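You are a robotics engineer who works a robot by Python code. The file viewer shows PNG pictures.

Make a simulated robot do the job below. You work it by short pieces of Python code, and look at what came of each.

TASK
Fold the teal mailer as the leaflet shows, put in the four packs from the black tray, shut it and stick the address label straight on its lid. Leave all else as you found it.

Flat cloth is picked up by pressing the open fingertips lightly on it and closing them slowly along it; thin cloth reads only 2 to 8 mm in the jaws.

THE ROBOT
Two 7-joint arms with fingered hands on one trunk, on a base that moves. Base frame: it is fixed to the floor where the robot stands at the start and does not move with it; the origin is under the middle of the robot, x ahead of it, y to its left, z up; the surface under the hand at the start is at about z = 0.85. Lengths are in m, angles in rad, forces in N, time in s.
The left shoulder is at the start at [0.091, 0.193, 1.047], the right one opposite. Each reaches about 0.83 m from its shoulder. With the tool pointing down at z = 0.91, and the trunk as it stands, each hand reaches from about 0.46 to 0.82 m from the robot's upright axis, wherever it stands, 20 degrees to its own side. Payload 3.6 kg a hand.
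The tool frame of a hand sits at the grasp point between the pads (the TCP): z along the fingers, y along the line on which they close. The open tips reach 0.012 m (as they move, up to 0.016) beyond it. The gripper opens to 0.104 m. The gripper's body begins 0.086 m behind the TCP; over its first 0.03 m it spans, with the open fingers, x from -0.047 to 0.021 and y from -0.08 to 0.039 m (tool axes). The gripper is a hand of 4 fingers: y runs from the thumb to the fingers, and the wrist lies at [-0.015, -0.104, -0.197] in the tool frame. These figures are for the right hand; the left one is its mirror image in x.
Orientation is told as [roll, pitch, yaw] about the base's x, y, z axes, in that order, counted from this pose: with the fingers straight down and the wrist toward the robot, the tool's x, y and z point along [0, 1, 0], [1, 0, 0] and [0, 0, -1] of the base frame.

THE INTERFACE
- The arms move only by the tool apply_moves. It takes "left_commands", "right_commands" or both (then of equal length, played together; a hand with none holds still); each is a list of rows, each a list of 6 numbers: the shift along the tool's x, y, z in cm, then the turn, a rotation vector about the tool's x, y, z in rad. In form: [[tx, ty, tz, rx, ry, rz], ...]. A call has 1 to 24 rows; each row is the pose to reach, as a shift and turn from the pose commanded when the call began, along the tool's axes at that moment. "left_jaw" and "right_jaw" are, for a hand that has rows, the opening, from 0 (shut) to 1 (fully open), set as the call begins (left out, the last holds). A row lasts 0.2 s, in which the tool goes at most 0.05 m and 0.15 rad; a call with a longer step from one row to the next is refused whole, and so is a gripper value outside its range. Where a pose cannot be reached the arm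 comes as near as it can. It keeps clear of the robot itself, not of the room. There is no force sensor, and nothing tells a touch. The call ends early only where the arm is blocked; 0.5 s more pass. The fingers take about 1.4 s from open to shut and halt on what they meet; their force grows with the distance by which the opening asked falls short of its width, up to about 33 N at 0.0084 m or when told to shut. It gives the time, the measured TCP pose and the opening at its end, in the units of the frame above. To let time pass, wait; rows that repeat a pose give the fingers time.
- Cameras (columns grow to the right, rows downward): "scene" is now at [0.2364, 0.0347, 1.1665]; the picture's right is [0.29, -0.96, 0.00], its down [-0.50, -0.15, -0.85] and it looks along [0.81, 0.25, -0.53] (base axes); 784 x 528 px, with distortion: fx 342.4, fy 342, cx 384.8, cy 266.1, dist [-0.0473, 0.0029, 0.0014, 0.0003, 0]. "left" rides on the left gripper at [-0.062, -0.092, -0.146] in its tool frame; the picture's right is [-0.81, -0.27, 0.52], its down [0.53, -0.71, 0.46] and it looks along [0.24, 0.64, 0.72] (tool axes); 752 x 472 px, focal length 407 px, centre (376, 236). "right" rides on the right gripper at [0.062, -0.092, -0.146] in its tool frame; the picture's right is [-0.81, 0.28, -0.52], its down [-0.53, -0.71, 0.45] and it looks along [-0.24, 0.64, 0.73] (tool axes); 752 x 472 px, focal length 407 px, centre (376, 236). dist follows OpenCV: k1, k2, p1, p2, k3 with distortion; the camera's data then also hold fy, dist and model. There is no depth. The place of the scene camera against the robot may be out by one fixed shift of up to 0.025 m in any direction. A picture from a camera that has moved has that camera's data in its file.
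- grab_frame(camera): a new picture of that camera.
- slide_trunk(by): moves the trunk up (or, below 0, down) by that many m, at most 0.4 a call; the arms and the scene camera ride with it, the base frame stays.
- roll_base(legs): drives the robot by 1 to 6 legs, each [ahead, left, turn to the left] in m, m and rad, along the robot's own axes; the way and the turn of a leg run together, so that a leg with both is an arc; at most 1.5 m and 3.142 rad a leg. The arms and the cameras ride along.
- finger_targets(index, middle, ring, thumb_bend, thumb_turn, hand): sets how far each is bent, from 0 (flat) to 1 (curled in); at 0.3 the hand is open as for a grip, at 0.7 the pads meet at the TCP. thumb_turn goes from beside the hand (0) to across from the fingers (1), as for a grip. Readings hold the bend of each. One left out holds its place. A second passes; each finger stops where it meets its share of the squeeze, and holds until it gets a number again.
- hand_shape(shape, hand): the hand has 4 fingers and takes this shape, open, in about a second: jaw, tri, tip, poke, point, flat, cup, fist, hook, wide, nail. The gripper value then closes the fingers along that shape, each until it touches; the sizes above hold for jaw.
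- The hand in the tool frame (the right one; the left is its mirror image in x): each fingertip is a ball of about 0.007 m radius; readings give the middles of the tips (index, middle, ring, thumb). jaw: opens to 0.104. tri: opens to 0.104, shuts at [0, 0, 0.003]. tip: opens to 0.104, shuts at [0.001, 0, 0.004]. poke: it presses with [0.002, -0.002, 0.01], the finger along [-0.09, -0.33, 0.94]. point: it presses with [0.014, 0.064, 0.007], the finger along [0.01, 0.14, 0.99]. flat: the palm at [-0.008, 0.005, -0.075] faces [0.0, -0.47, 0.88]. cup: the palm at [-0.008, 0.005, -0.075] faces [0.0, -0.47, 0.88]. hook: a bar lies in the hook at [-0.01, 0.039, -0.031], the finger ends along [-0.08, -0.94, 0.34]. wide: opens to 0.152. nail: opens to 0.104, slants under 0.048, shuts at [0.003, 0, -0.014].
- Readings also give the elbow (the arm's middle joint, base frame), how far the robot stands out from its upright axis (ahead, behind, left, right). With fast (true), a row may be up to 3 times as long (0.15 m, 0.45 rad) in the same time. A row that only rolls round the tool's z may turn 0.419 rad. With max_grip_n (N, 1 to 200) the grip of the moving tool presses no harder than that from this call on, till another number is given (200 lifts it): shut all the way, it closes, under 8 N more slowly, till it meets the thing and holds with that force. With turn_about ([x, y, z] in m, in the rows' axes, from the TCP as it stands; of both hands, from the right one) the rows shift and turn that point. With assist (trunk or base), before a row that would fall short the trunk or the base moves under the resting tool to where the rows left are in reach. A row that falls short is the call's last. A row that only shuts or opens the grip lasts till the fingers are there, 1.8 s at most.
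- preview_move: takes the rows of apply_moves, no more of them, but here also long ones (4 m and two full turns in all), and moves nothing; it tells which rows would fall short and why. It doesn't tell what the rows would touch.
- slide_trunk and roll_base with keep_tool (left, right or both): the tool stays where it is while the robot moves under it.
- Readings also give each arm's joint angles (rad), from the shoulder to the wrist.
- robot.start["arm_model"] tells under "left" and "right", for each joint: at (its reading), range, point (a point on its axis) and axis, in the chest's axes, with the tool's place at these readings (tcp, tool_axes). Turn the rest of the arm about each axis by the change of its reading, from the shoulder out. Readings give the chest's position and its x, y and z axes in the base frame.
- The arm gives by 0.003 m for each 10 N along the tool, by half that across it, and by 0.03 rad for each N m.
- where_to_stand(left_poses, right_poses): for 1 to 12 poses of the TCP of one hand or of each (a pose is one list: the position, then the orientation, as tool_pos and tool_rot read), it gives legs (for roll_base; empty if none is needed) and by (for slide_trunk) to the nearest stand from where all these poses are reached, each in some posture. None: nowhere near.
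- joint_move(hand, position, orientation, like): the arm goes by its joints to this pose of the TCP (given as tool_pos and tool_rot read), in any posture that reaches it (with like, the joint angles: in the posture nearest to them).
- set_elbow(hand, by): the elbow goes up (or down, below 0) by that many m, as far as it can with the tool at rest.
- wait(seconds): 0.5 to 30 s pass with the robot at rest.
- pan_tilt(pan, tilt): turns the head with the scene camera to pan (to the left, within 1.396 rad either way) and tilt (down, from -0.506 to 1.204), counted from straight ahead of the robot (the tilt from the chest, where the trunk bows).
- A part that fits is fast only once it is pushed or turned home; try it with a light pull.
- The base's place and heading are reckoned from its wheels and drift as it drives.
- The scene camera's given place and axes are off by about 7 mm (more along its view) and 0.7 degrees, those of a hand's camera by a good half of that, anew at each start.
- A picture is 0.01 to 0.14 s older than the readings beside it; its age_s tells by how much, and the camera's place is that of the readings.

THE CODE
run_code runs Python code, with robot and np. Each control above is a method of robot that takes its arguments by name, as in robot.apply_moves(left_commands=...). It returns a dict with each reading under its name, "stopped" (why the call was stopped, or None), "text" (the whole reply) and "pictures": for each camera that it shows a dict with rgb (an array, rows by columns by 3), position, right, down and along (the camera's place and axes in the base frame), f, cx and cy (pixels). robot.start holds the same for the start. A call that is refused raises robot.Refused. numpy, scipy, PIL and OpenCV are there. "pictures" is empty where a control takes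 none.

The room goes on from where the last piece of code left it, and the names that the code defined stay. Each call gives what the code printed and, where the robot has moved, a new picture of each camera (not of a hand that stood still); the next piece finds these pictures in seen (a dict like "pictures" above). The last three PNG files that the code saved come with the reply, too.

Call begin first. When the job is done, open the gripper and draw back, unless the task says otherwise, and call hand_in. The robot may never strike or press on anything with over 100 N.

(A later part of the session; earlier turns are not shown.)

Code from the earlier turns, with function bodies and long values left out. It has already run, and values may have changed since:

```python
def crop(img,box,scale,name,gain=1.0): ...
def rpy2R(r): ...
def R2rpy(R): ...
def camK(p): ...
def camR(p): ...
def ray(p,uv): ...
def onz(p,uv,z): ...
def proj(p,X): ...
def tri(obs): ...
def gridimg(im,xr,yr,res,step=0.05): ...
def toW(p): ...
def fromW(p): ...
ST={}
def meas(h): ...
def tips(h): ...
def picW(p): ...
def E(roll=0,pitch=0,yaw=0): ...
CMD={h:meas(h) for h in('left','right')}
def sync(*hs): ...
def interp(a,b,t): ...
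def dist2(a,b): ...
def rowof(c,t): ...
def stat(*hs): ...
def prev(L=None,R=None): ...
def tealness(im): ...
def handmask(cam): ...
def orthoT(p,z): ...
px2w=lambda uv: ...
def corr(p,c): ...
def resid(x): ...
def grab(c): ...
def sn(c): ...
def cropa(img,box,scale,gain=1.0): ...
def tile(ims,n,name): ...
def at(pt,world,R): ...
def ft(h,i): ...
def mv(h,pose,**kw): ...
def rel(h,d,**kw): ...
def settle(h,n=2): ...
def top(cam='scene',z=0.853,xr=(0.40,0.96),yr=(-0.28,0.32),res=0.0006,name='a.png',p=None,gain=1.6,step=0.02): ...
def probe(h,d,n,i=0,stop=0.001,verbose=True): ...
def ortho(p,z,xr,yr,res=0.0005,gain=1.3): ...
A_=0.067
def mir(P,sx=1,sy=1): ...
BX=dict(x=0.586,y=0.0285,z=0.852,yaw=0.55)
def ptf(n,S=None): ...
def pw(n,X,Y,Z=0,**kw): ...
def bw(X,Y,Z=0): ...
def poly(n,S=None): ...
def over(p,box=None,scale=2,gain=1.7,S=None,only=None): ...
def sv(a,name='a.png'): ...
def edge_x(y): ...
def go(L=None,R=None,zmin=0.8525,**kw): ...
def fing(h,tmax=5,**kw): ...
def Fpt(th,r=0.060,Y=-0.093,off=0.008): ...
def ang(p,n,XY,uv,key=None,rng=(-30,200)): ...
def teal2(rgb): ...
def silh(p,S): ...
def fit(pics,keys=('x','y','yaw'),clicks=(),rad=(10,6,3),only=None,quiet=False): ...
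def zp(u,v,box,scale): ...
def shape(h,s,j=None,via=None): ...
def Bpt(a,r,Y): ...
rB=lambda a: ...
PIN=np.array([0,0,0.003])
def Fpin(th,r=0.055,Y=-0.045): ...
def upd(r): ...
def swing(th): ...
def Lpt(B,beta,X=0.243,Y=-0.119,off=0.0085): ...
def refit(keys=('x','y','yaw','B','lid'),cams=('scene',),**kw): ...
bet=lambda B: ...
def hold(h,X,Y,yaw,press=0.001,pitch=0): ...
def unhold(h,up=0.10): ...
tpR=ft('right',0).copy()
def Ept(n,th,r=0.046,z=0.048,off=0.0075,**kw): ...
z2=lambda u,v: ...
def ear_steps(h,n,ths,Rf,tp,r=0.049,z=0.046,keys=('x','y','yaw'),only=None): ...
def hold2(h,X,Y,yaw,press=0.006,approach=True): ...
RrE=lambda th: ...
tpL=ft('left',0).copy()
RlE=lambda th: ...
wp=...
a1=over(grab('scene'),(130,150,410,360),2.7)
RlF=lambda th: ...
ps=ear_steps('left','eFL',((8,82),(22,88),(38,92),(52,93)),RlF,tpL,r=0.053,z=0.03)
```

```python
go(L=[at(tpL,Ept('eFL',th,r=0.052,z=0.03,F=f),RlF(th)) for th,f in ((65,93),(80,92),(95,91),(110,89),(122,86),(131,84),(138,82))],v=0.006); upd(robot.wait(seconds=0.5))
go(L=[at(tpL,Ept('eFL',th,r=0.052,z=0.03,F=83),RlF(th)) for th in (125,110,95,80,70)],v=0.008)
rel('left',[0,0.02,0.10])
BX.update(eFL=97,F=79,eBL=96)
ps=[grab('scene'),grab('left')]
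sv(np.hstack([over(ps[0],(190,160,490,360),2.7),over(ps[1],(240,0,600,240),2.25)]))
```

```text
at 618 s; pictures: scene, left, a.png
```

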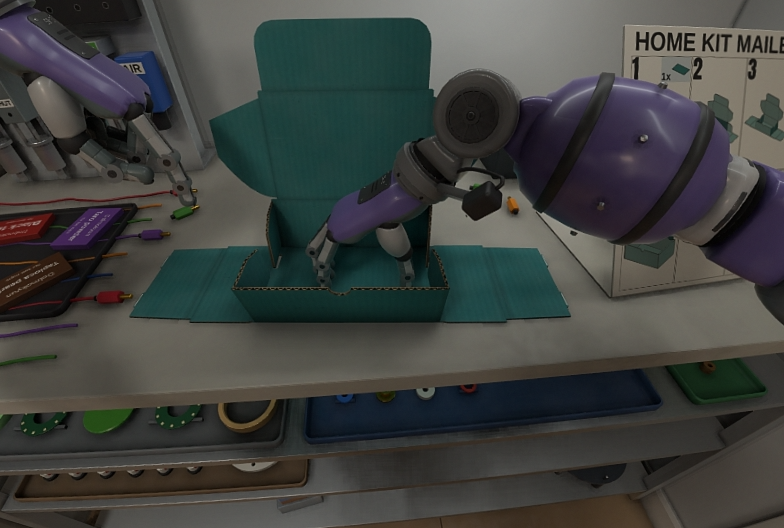

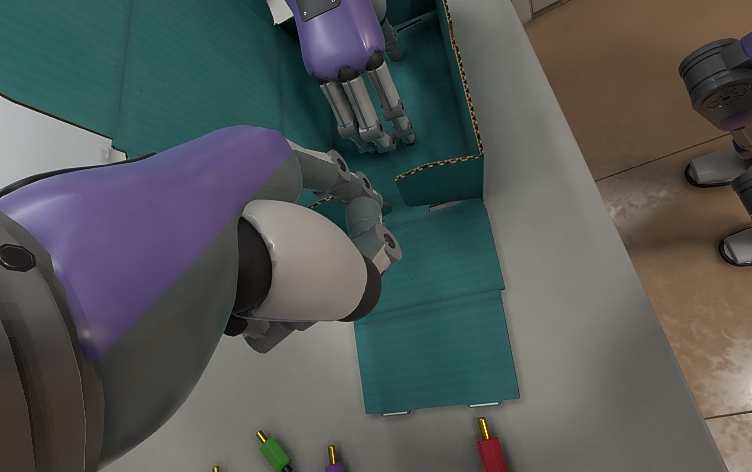

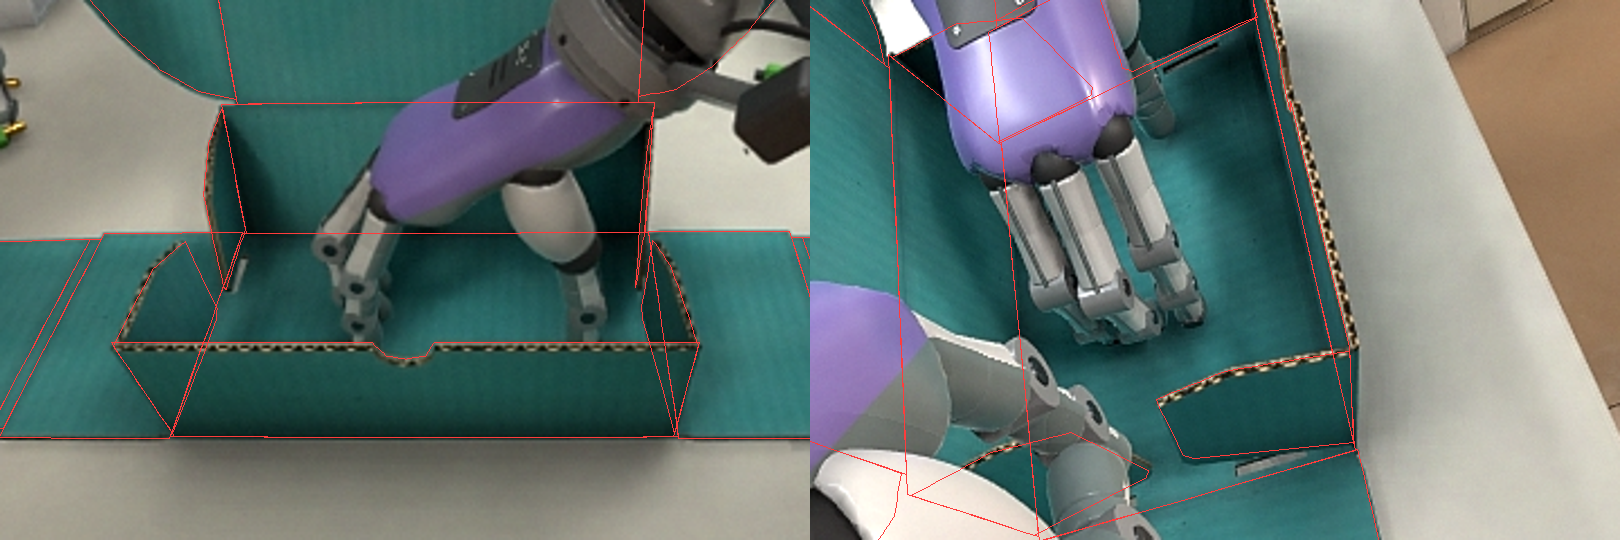

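```python
unhold('right',0.11); sync()
go(R=([0.52,-0.08,0.99],E(0,0,20)),L=([0.47,0.36,0.98],E(0,0,-80)))
shape('right','tri',0.4); shape('left','flat'); sync()
ps=refit(cams=('scene','left','right'),only=['SL','IL','IR','SR','base','T','lid','dL','dR'],keys=('x','y','yaw','B'))
yw=BX['yaw']; BX['F']=78
RlS=E(0,-8,-90+yw); tM=ft('left',1).copy()
prev(L=[at(tM,bw(-0.13,0.24,0.011),RlS),at(tM,bw(-0.012,0.24,0.03),RlS),at(tM,bw(-0.012,0.11,0.14),RlS)])
go(L=[at(tM,bw(-0.13,0.24,0.08),RlS),at(tM,bw(-0.13,0.24,0.02),RlS)]); settle('left'); go(L=at(tM,bw(-0.13,0.24,0.010),RlS),v=0.005); print(tips('left'),toW(ST['left_elbow']))
go(R=[at(PIN,Fpin(78)+[0,0,0.05],E(0,0,yw)),at(PIN,Fpin(78),E(0,0,yw))]); settle('right')
go(R=(None,None),rj=0.0,hold=6,max_grip_n=12); print(ST['right_finger_gap'],ST['right_fingertips'])
sv(over(grab('scene'),(20,130,620,400),2.4))
```

```text
right tri [0.54, 0.54, 0.95, 0.54, 1.0] [[0.0092, 0.0281, 0.0033], [-0.0094, 0.0288, 0.0043], [-0.0244, -0.0063, -0.055], [0.0, -0.0285, 0.0027]]
left flat [0.0, 0.0, 0.0, 0.32, 0.0] [[-0.0118, 0.0962, -0.0245], [0.0113, 0.1063, -0.0194], [0.0331, 0.0981, -0.0246], [-0.0414, 0.0559, -0.0476]]
fit {'x': 0.5825, 'y': 0.0482, 'yaw': -0.7, 'B': 81.8} n 530 med px 0.78
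every row is in reach
left fingertips at the last pose, as now bent (base frame): [[0.635, 0.373, 0.999], [0.654, 0.356, 0.994], [0.678, 0.358, 0.998], [0.619, 0.422, 1.015]]
[[0.4329 0.3005 0.866 ]
 [0.4558 0.2894 0.8623]
 [0.4778 0.298  0.8662]
 [0.4057 0.3432 0.8834]] [0.1752 0.505  1.0416]
0.0007 [[0.0095, 0.0056, 0.0028], [-0.0113, 0.004, 0.0037], [-0.0254, -0.0045, -0.0656], [0.0002, -0.0089, 0.0022]]
at 638 s; pictures: scene, right, left, a.png
```

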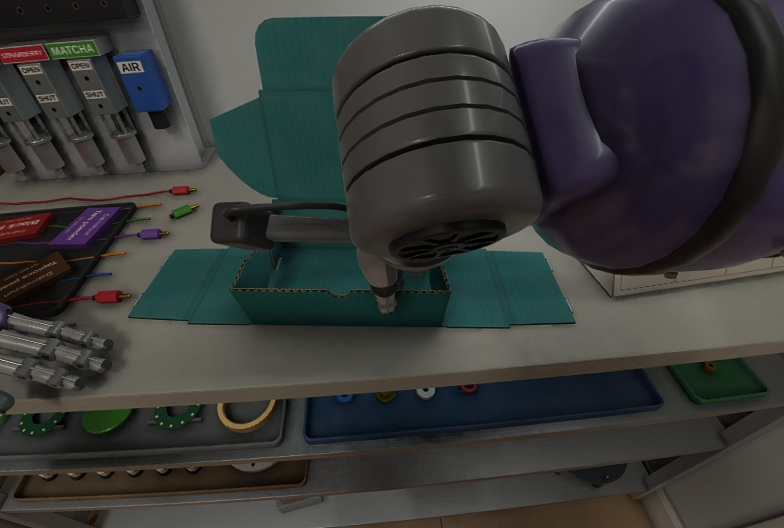

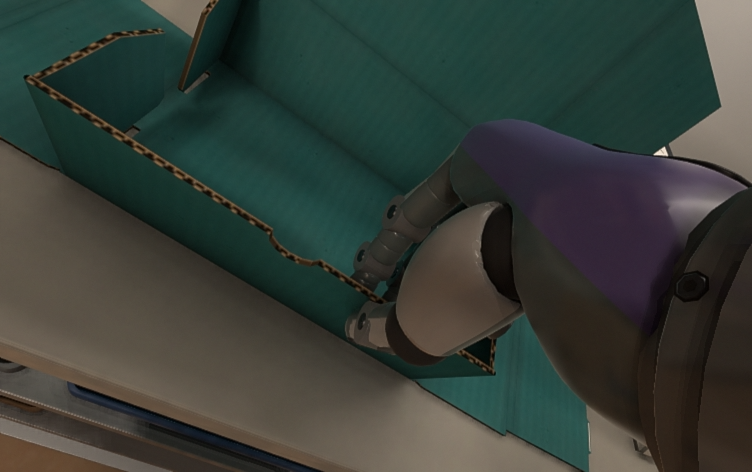

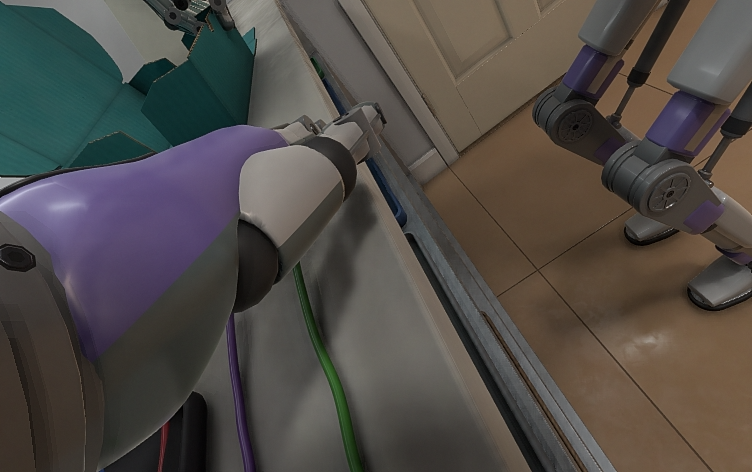

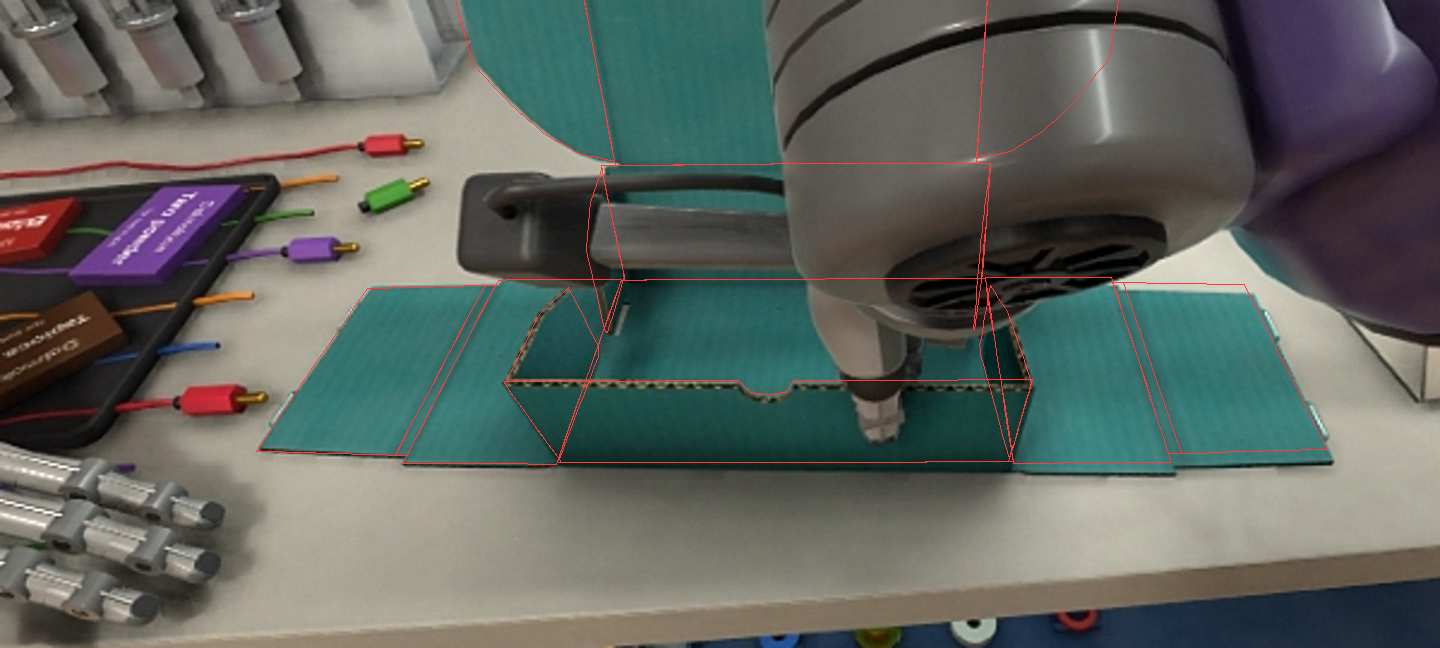

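```python
BX.update(x=0.580,yaw=-1.6)
def tilt_pose(t,c,pit):
    t=np.radians(t); dx,dz=c[0]-A_,c[2]
    return at(PIN,bw(A_+dx*np.cos(t)+dz*np.sin(t),c[1],-dx*np.sin(t)+dz*np.cos(t)),E(0,pit,yw))
Rb,tb=ptf('base'); cP=(CMD['right'][0]+CMD['right'][1]@PIN-tb)@Rb; print(cP)
go(R=[tilt_pose(t,cP,t*0.5) for t in (5,10,15,21)],v=0.006)
p=grab('scene'); crop(p['rgb'],(20,130,620,400),2.2,'a.png',1.7)
```

```text
[-0.0752 -0.0462  0.0538]
at 640 s; pictures: scene, right, a.png
```

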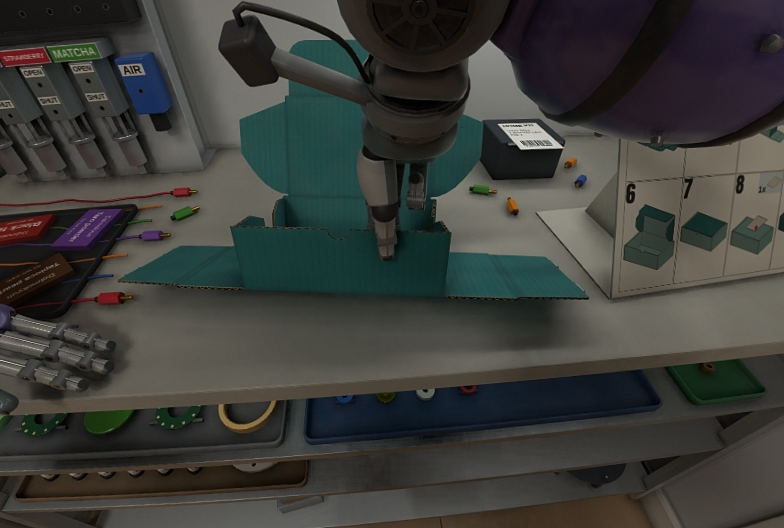

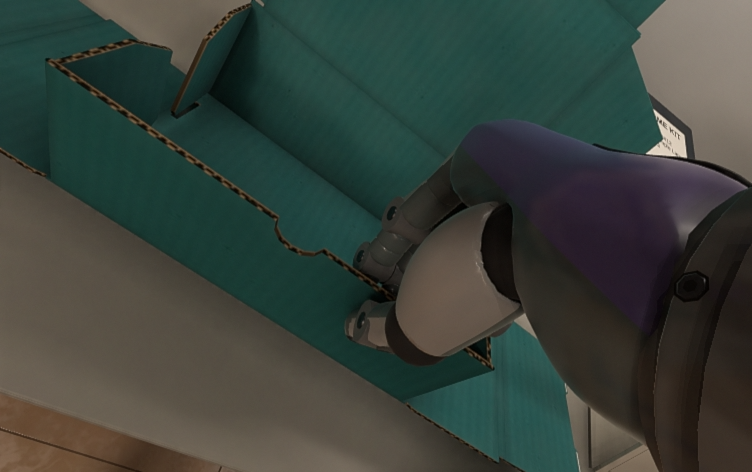

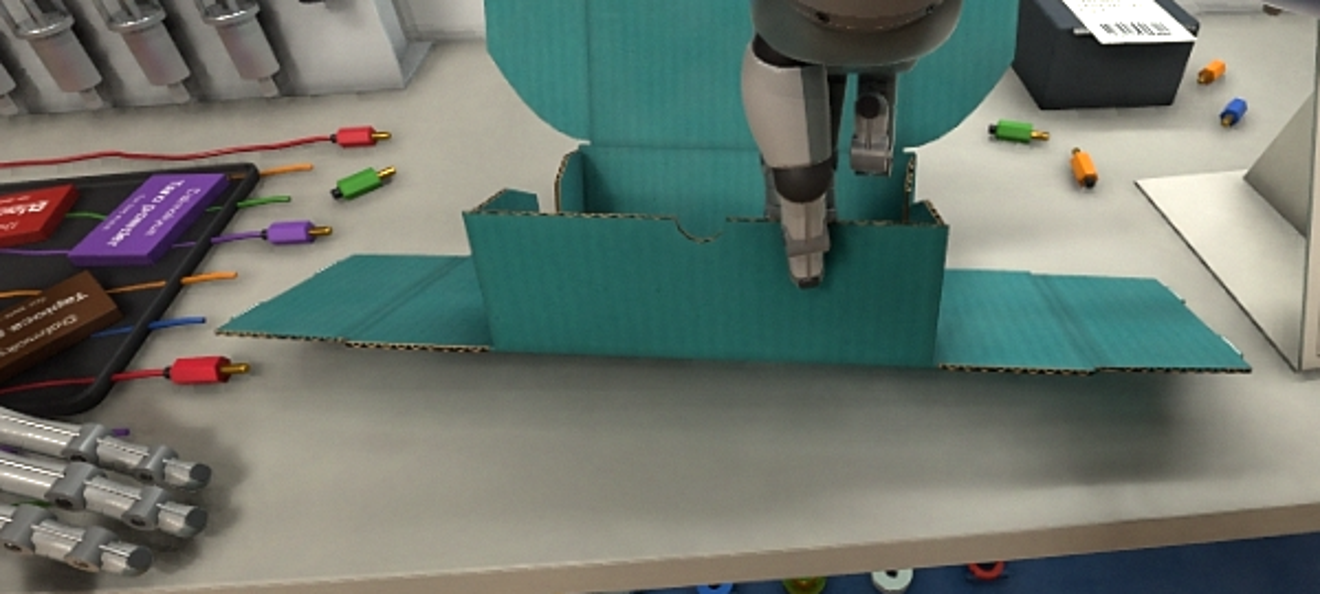

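```python
rel('left',[0.03,-0.002,0.002],v=0.01); rel('left',[0.058,-0.002,0.0],v=0.008); print(tips('left'))
go(R=[tilt_pose(t,cP,t*0.5) for t in (15,10,5,1)],v=0.006)
go(R=(None,None),rj=0.4,hold=4); rel('right',[0,0,0.07]); sync('right')
go(R=([0.52,-0.14,1.0],E(0,5,15)))
shape('right','poke',via='point'); sync('right')
BX.update(SL=8,yaw=-3)
ps=refit(cams=('scene','right'),only=['IR','SR','base','T','lid','dL','dR','F'],keys=('x','y','yaw','B'),rad=(14,7,3))
sv(over(ps[0],(20,130,620,400),2.4))
```

```text
[[0.5196 0.2965 0.8678]
 [0.5425 0.2854 0.8641]
 [0.5644 0.294  0.868 ]
 [0.4923 0.3392 0.8852]]
right point [0.29, 1.0, 1.0, 0.99, 0.88] [[0.013, 0.0622, 0.0], [-0.0105, -0.0069, -0.0563], [-0.0236, -0.0097, -0.0627], [0.0165, 0.0316, -0.0273]]
right poke [0.74, 0.93, 0.95, 1.0, 0.86] [[0.004, -0.0111, -0.0011], [-0.0097, -0.0043, -0.0472], [-0.0255, -0.0075, -0.0545], [0.0166, 0.0072, -0.0384]]
fit {'x': 0.5802, 'y': 0.0384, 'yaw': -7.1, 'B': 80.4} n 375 med px 1.05
at 657 s; pictures: scene, right, left, a.png
```

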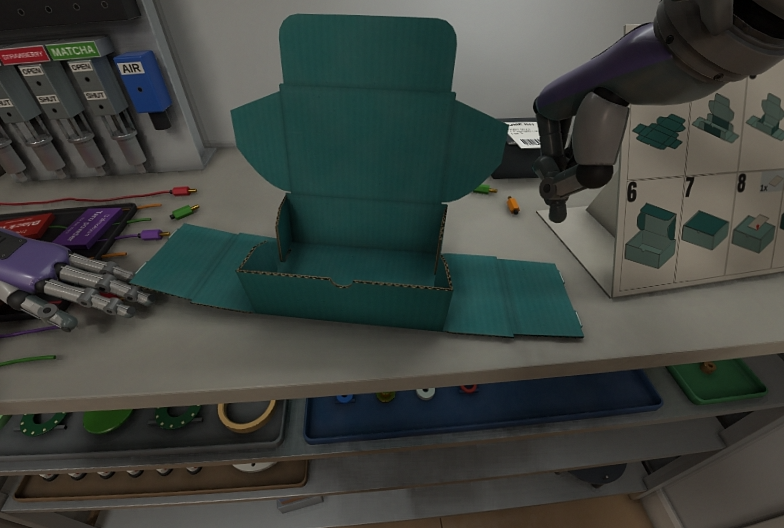

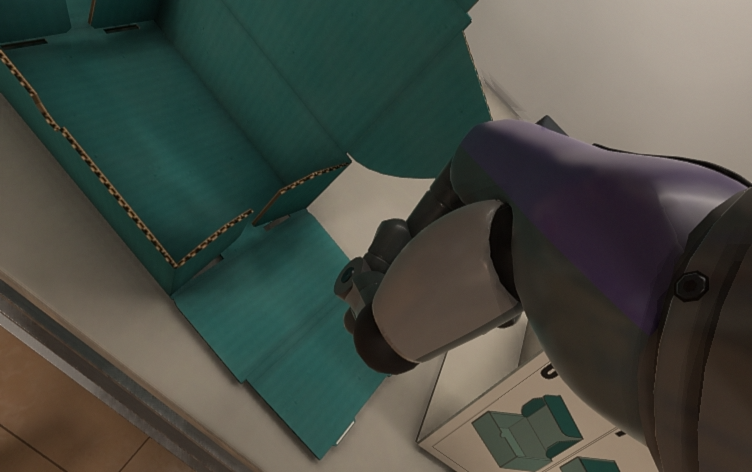

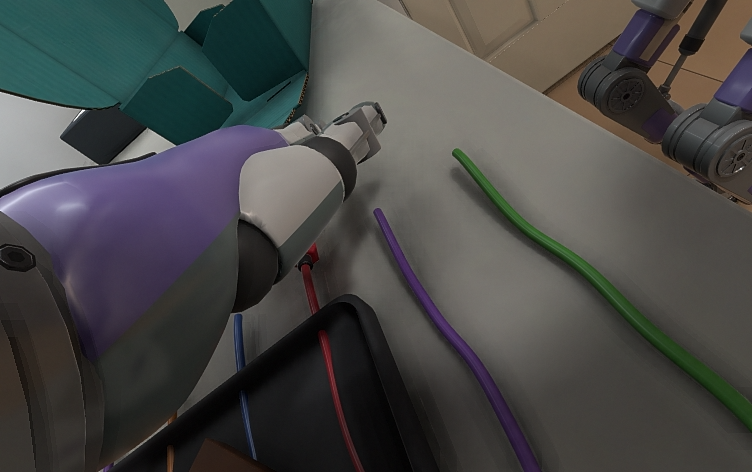

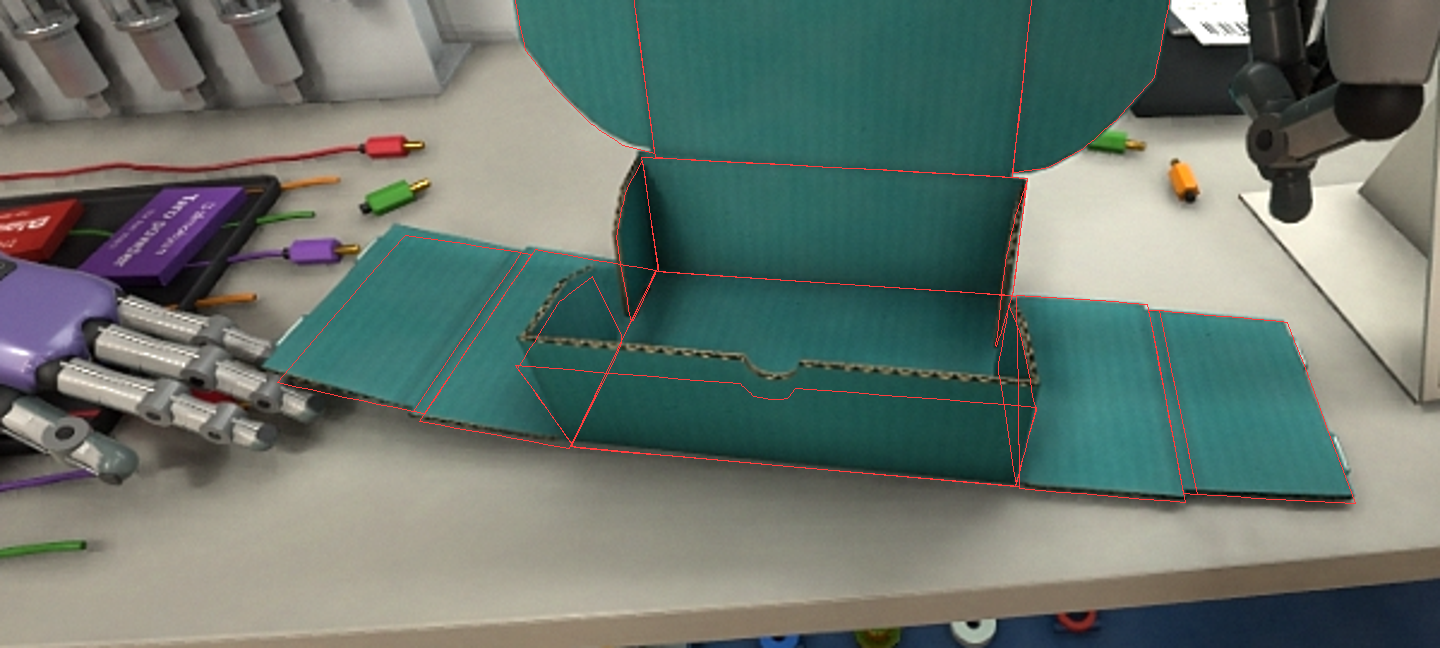

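```python
BX['F']=87
shape('right','jaw',0.58); sync('right')
hold2('right',0.004,-0.040,0,press=0.006)
ps=refit(cams=('scene',),only=['IR','SR','base','T','lid','dL','dR','SL'],keys=('x','y','yaw'))
Rb,tb=ptf('base'); print((tips('left')-tb)@Rb)
rel('left',[0,-0.008,0.012],v=0.005)
RlS=E(0,-8,-92)
go(L=at(tM,bw(-0.005,0.237,0.028),RlS),v=0.008); print((tips('left')-tb)@Rb)
BX.update(SL=12,pL=4,IL=4)
sv(over(grab('scene'),(20,130,620,400),2.4))
```

```text
right jaw [0.47, 0.47, 0.47, 0.47, 1.0] [[0.0064, 0.0367, 0.0038], [-0.0116, 0.037, 0.0045], [-0.0265, 0.0383, -0.0003], [0.0006, -0.0383, 0.0024]]
right holds, lag mm [ 1.1 -0.2  8.9] defl [[0.0, 0.0, 0.0], [0.0, 0.0, 0.0], [0.0, 0.0, 0.0], [-1.1, -0.8, -0.2]] [0.8625 0.8617 0.8664 0.8629]
fit {'x': 0.5802, 'y': 0.036, 'yaw': -6.6} n 200 med px 0.52
[[-0.089   0.2523  0.0161]
 [-0.0649  0.2441  0.0125]
 [-0.0451  0.2561  0.0146]
 [-0.1212  0.2916  0.0334]]
[[-0.0296  0.2465  0.0314]
 [-0.0054  0.2382  0.0284]
 [ 0.0149  0.2488  0.0312]
 [-0.061   0.2863  0.0487]]
at 669 s; pictures: scene, right, left, a.png
```

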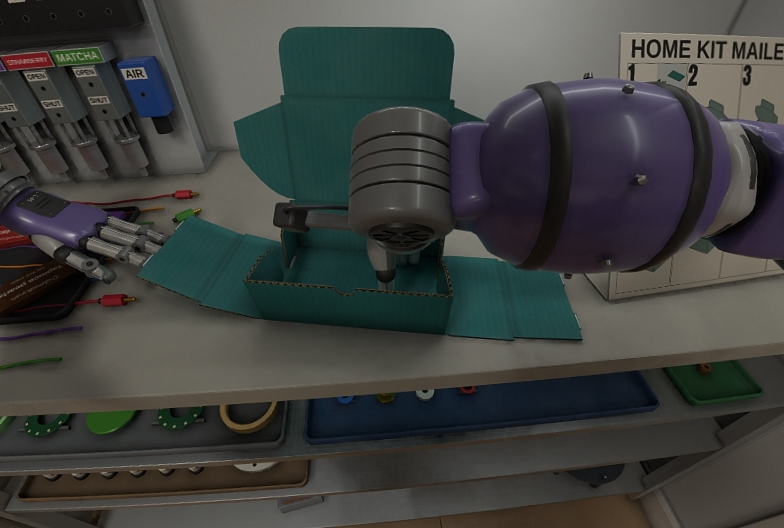

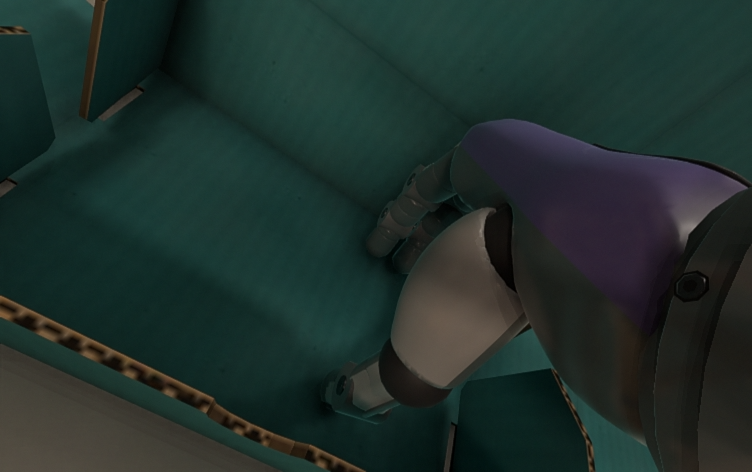

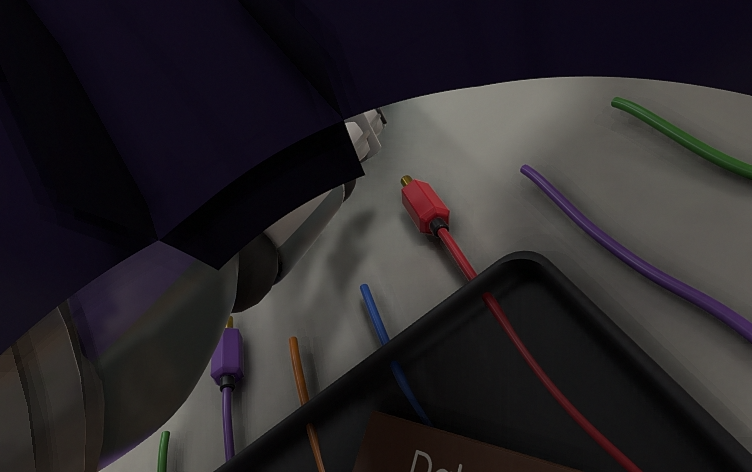

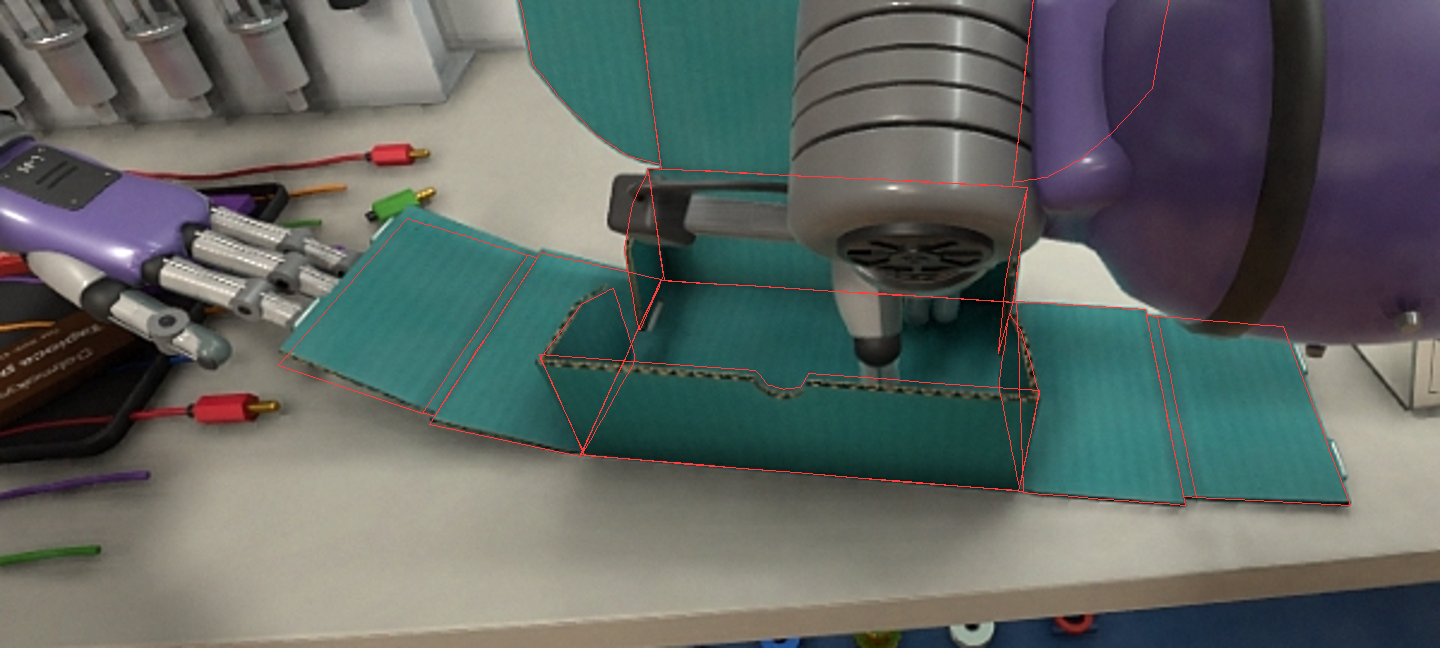

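```python
def Spt(s,SL,beta,Yc=0.243,off=0.0085,X=-0.005,b1=None):
    n='L' if s>0 else 'R'; b1=beta/2 if b1 is None else b1
    return pw('I'+n,X,s*Yc,-off,**{'S'+n:SL,'p'+n:b1,'I'+n:beta-b1})
def setS(s,SL,beta,b1=None):
    n='L' if s>0 else 'R'; b1=beta/2 if b1 is None else b1; BX.update({'S'+n:SL,'p'+n:b1,'I'+n:beta-b1})
bS=lambda SL: min(30,SL*0.85)
RS=lambda pit: E(0,pit,-94)
ims=[]
for a0_,a1_ in((18,55),(55,88)):
    go(L=[at(tM,Spt(1,a,bS(a)),RS(-8)) for a in np.linspace(a0_,a1_,7)],v=0.01)
    print(a1_,((meas('left')[0]-CMD['left'][0])*1000).round(1),((ft('left',1)-tM)*1000).round(1))
    setS(1,a1_,bS(a1_)); ims.append(over(grab('scene'),(100,100,460,350),2.1))
tile(ims,2,'a.png')
```

```text
55 [0.3 1.4 1.1] [-0.9 -2.5  1.3]
88 [-0.1  0.5  0.7] [ 0.   2.7 -7.3]
at 676 s; pictures: scene, left, a.png
```

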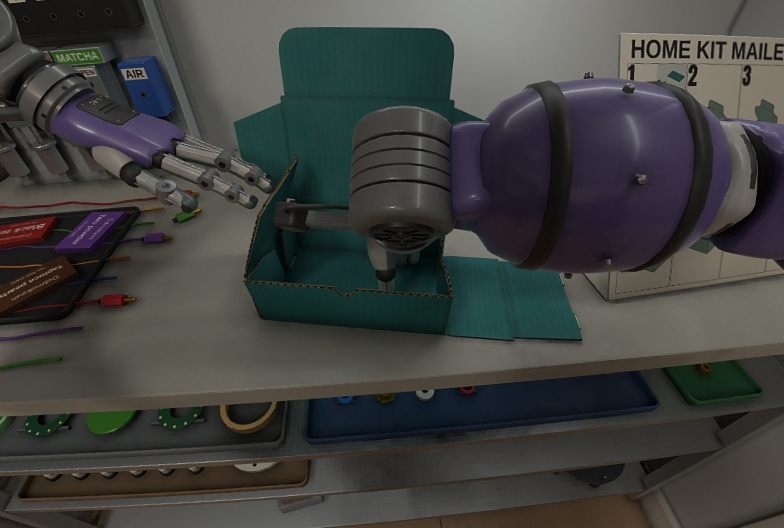

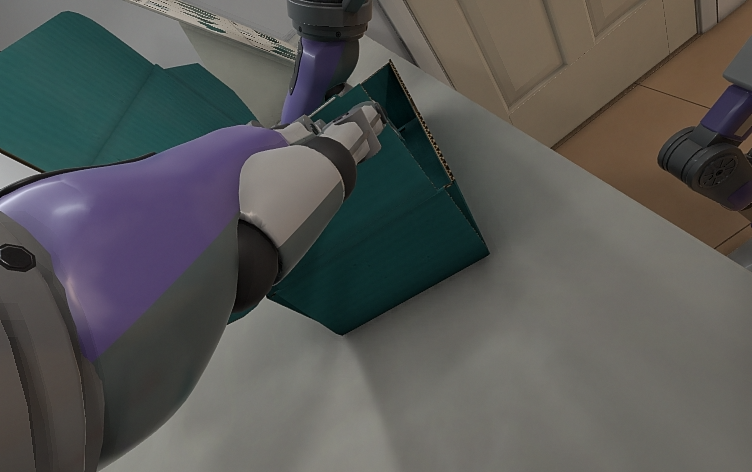

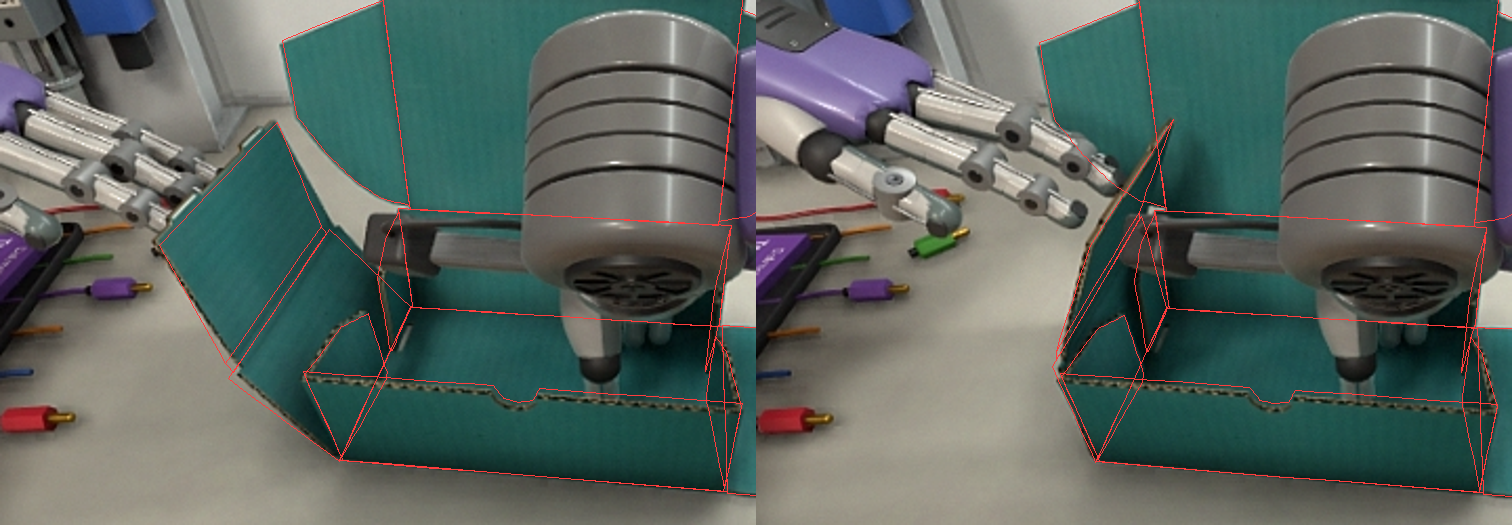

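```python
ims=[]; tM2=tM+np.array([0,0.001,-0.003])
for b0,b1_,pit in((30,55,-4),(55,80,2),(80,100,8),(100,115,12)):
    go(L=[at(tM2,Spt(1,90,b,Yc=0.241),RS(pit)) for b in np.linspace(b0,b1_,4)[1:]],v=0.008)
    print(b1_,((meas('left')[0]-CMD['left'][0])*1000).round(1),((ft('left',1)-tM)*1000).round(1),ST['left_joint angles'])
    setS(1,90,b1_); ims.append(over(grab('scene'),(170,130,400,330),2.6))
tile(ims,2,'a.png')
```

```text
55 [0.2 0.4 0.7] [-0.6  0.9 -0.5] [2.023, 0.887, -1.108, 1.384, 2.07, -1.569, -1.08]
80 [-0.6  1.1  0.6] [-0.3 -0.3  0.8] [2.044, 0.857, -1.143, 1.443, 1.976, -1.567, -1.007]
100 [0.9 0.6 0.5] [-0.5 -0.8  0. ] [2.112, 0.834, -1.236, 1.47, 1.929, -1.569, -0.96]
115 [0.6 1.7 2.3] [ 0.5  0.8 -0.8] [2.121, 0.822, -1.255, 1.491, 1.874, -1.58, -0.932]
at 682 s; pictures: scene, left, a.png
```

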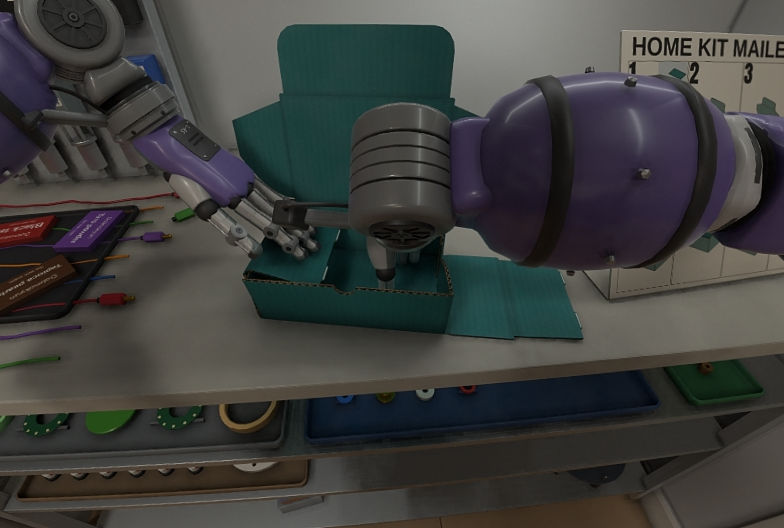

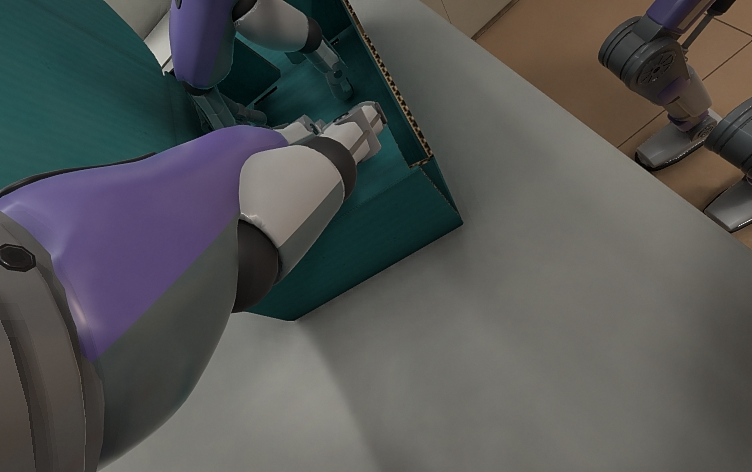

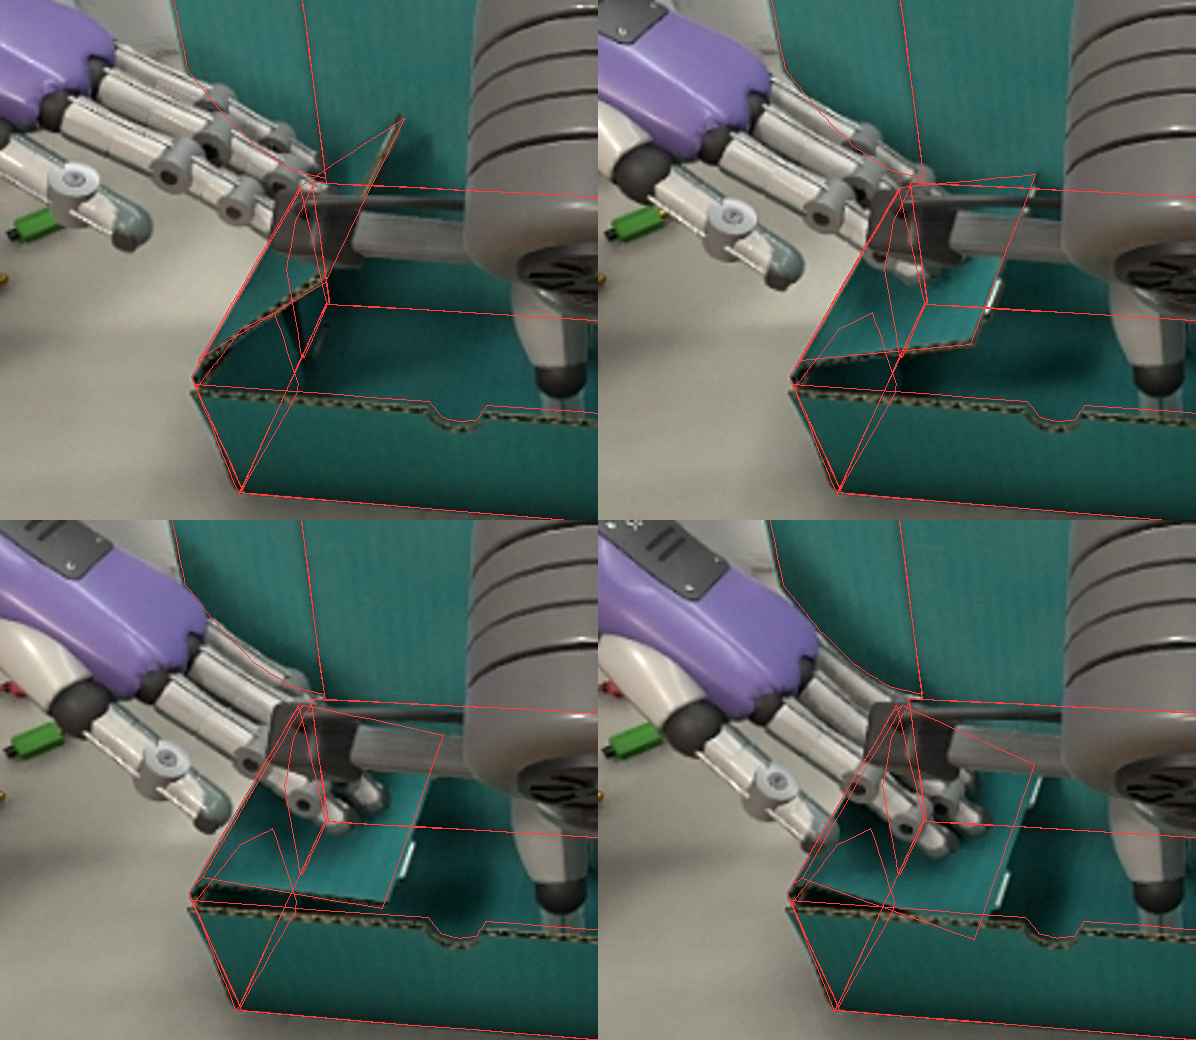

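```python
stat('left','right')
print(BX)
ps={c:grab(c) for c in ['scene','left','right']}
for c in ps: sv(ps[c]['rgb'],c+'.png')
```

```text
left pos [0.5779 0.1973 0.917 ] rpy [  0.1  11.5 -93.9] err mm [0.6 1.7 2.3] deg 0.6 gap 0.0002 bend [0.0, 0.0, 0.0, 0.7, 0.0] q [2.121, 0.822, -1.255, 1.491, 1.874, -1.58, -0.932]
right pos [ 0.5805 -0.0024  0.8658] rpy [ 0.2 -0.9 -6.8] err mm [ 1.3 -0.6  9. ] deg 0.6 gap 0.061 bend [0.47, 0.47, 0.47, 0.46, 0.99] q [2.229, 0.415, -1.628, 1.915, 0.942, -1.552, 1.635]
{'x': np.float64(0.5802199867087255), 'y': np.float64(0.03599933675271381), 'z': 0.852, 'yaw': np.float64(-6.562430684399533), 'F': 87, 'B': np.float64(80.3504260334809), 'lid': np.float64(-0.25147314450767905), 'T': 0, 'eFL': 97, 'eBL': 96, 'dL': 0.0, 'SL': 90, 'pL': 57.5, 'IL': 57.5, 'eFR': 99, 'eBR': np.float64(100.14906675267973), 'dR': 0, 'SR': 0.0, 'pR': 0.0, 'IR': 0.0}
at 682 s; pictures: scene.png, left.png, right.png
```

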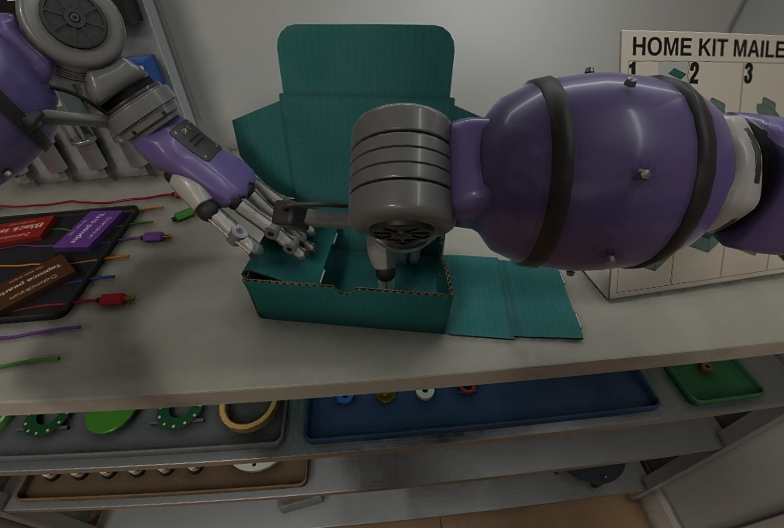

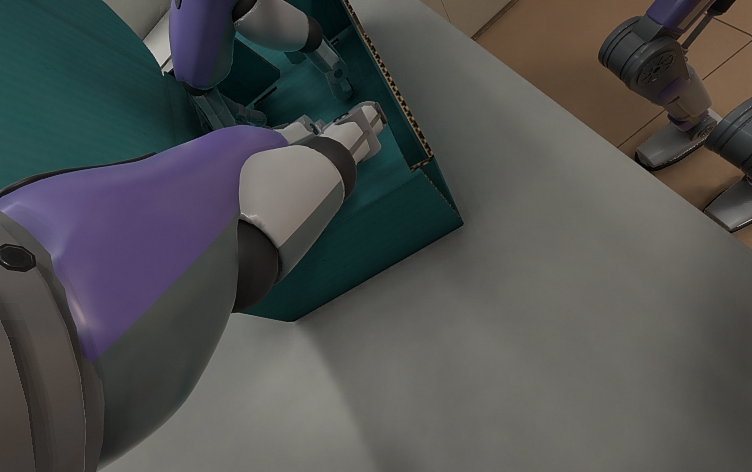

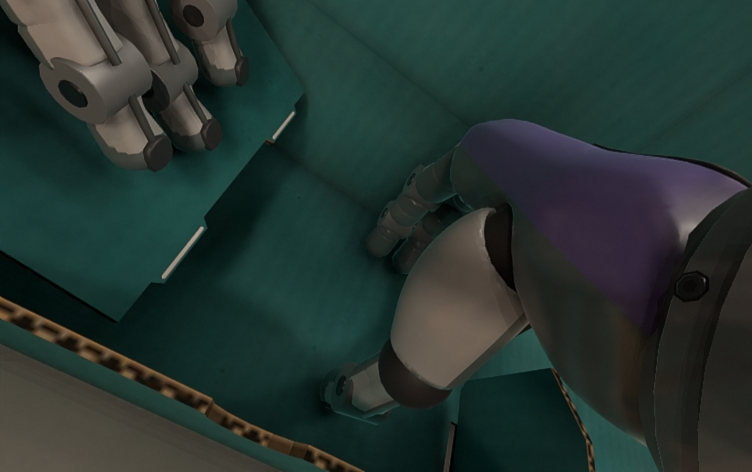

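```python
def tobox(p):
    y=np.radians(BX['yaw']); d=np.atleast_2d(p)-[BX['x'],BX['y'],BX['z']]
    return np.c_[d[:,0]*np.cos(y)+d[:,1]*np.sin(y),-d[:,0]*np.sin(y)+d[:,1]*np.cos(y),d[:,2]]
print(tobox(tips('left')).round(4))
fing('left',thumb_turn=1,thumb_bend=0.3)
print(ST['left_bend'],tobox(tips('left')).round(4))
for b,pit in [(0.07,11),(0.14,10),(0.21,8),(0.28,6)]:
    fing('left',index=b,middle=b,ring=b)
    t=ft('left',1); print(b,ST['left_bend'],t,tobox(tips('left'))[1].round(4))
    mv('left',at(t,Spt(1,90,116,Yc=0.238),E(0,pit,-95)))
    print('  ',tobox(tips('left')).round(4).tolist())
stat('left')
```

```text
[[-0.0279  0.0604  0.0699]
 [-0.0038  0.0516  0.0635]
 [ 0.0166  0.0611  0.0693]
 [-0.0574  0.0931  0.1003]]
left [0.0, 0.0, 0.0, 0.32, 1.0] [[-0.0118, 0.0962, -0.0245], [0.0114, 0.1037, -0.0162], [0.0327, 0.0977, -0.0241], [0.0001, -0.0585, 0.0018]]
[0.0, 0.0, 0.0, 0.32, 1.0] [[-0.0277  0.0591  0.0691]
 [-0.0043  0.0545  0.0595]
 [ 0.0168  0.0598  0.0685]
 [-0.0232  0.2163  0.0744]]
left [0.07, 0.0, 0.06, 0.32, 1.0] [[-0.0103, 0.0879, -0.0159], [0.0103, 0.1055, -0.0186], [0.0324, 0.0908, -0.018], [0.0001, -0.0585, 0.0018]]
0.07 [0.07, 0.0, 0.06, 0.32, 1.0] [ 0.0103  0.1055 -0.0186] [-0.0055  0.0518  0.0612]
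   [[-0.0259, 0.0687, 0.0653], [-0.0044, 0.0531, 0.0643], [0.0172, 0.0683, 0.0665], [-0.0199, 0.2176, 0.0745]]
left [0.18, 0.14, 0.14, 0.33, 1.0] [[-0.005, 0.0756, -0.0065], [0.011, 0.0858, -0.0038], [0.0303, 0.0816, -0.0094], [0.0001, -0.0585, 0.0018]]
0.14 [0.18, 0.14, 0.14, 0.33, 1.0] [ 0.011   0.0858 -0.0038] [-0.0059  0.074   0.0536]
   [[-0.0213, 0.0689, 0.066], [-0.0055, 0.0537, 0.0635], [0.0134, 0.0577, 0.071], [-0.0203, 0.1964, 0.0829]]
left [0.21, 0.22, 0.21, 0.14, 0.98] [[-0.0062, 0.0724, -0.0037], [0.0158, 0.0728, 0.0009], [0.029, 0.0729, -0.0053], [0.0001, -0.0585, 0.0018]]
0.21 [0.21, 0.22, 0.21, 0.14, 0.98] [0.0158 0.0728 0.0009] [-0.0008  0.0655  0.0615]
   [[-0.0275, 0.0526, 0.069], [-0.0104, 0.0536, 0.0638], [0.0088, 0.0516, 0.0708], [-0.0236, 0.1819, 0.082]]
left [0.28, 0.27, 0.28, 0.36, 0.97] [[-0.0072, 0.0617, 0.001], [0.0122, 0.0639, 0.0029], [0.0286, 0.0627, -0.0011], [0.0001, -0.0585, 0.0018]]
0.28 [0.28, 0.27, 0.28, 0.36, 0.97] [0.0122 0.0639 0.0029] [-0.0082  0.0613  0.0641]
   [[-0.0251, 0.0541, 0.065], [-0.0049, 0.0563, 0.0616], [0.0108, 0.0538, 0.0668], [-0.0209, 0.1739, 0.0764]]
left pos [0.5741 0.153  0.9242] rpy [ -0.3   5.8 -95.1] err mm [-0.5  0.5 -0. ] deg 0.3 gap 0.1061 bend [0.28, 0.3, 0.28, 0.36, 0.97] q [2.091, 0.77, -1.208, 1.497, 1.922, -1.536, -0.894]
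at 702 s; pictures: scene, left
```

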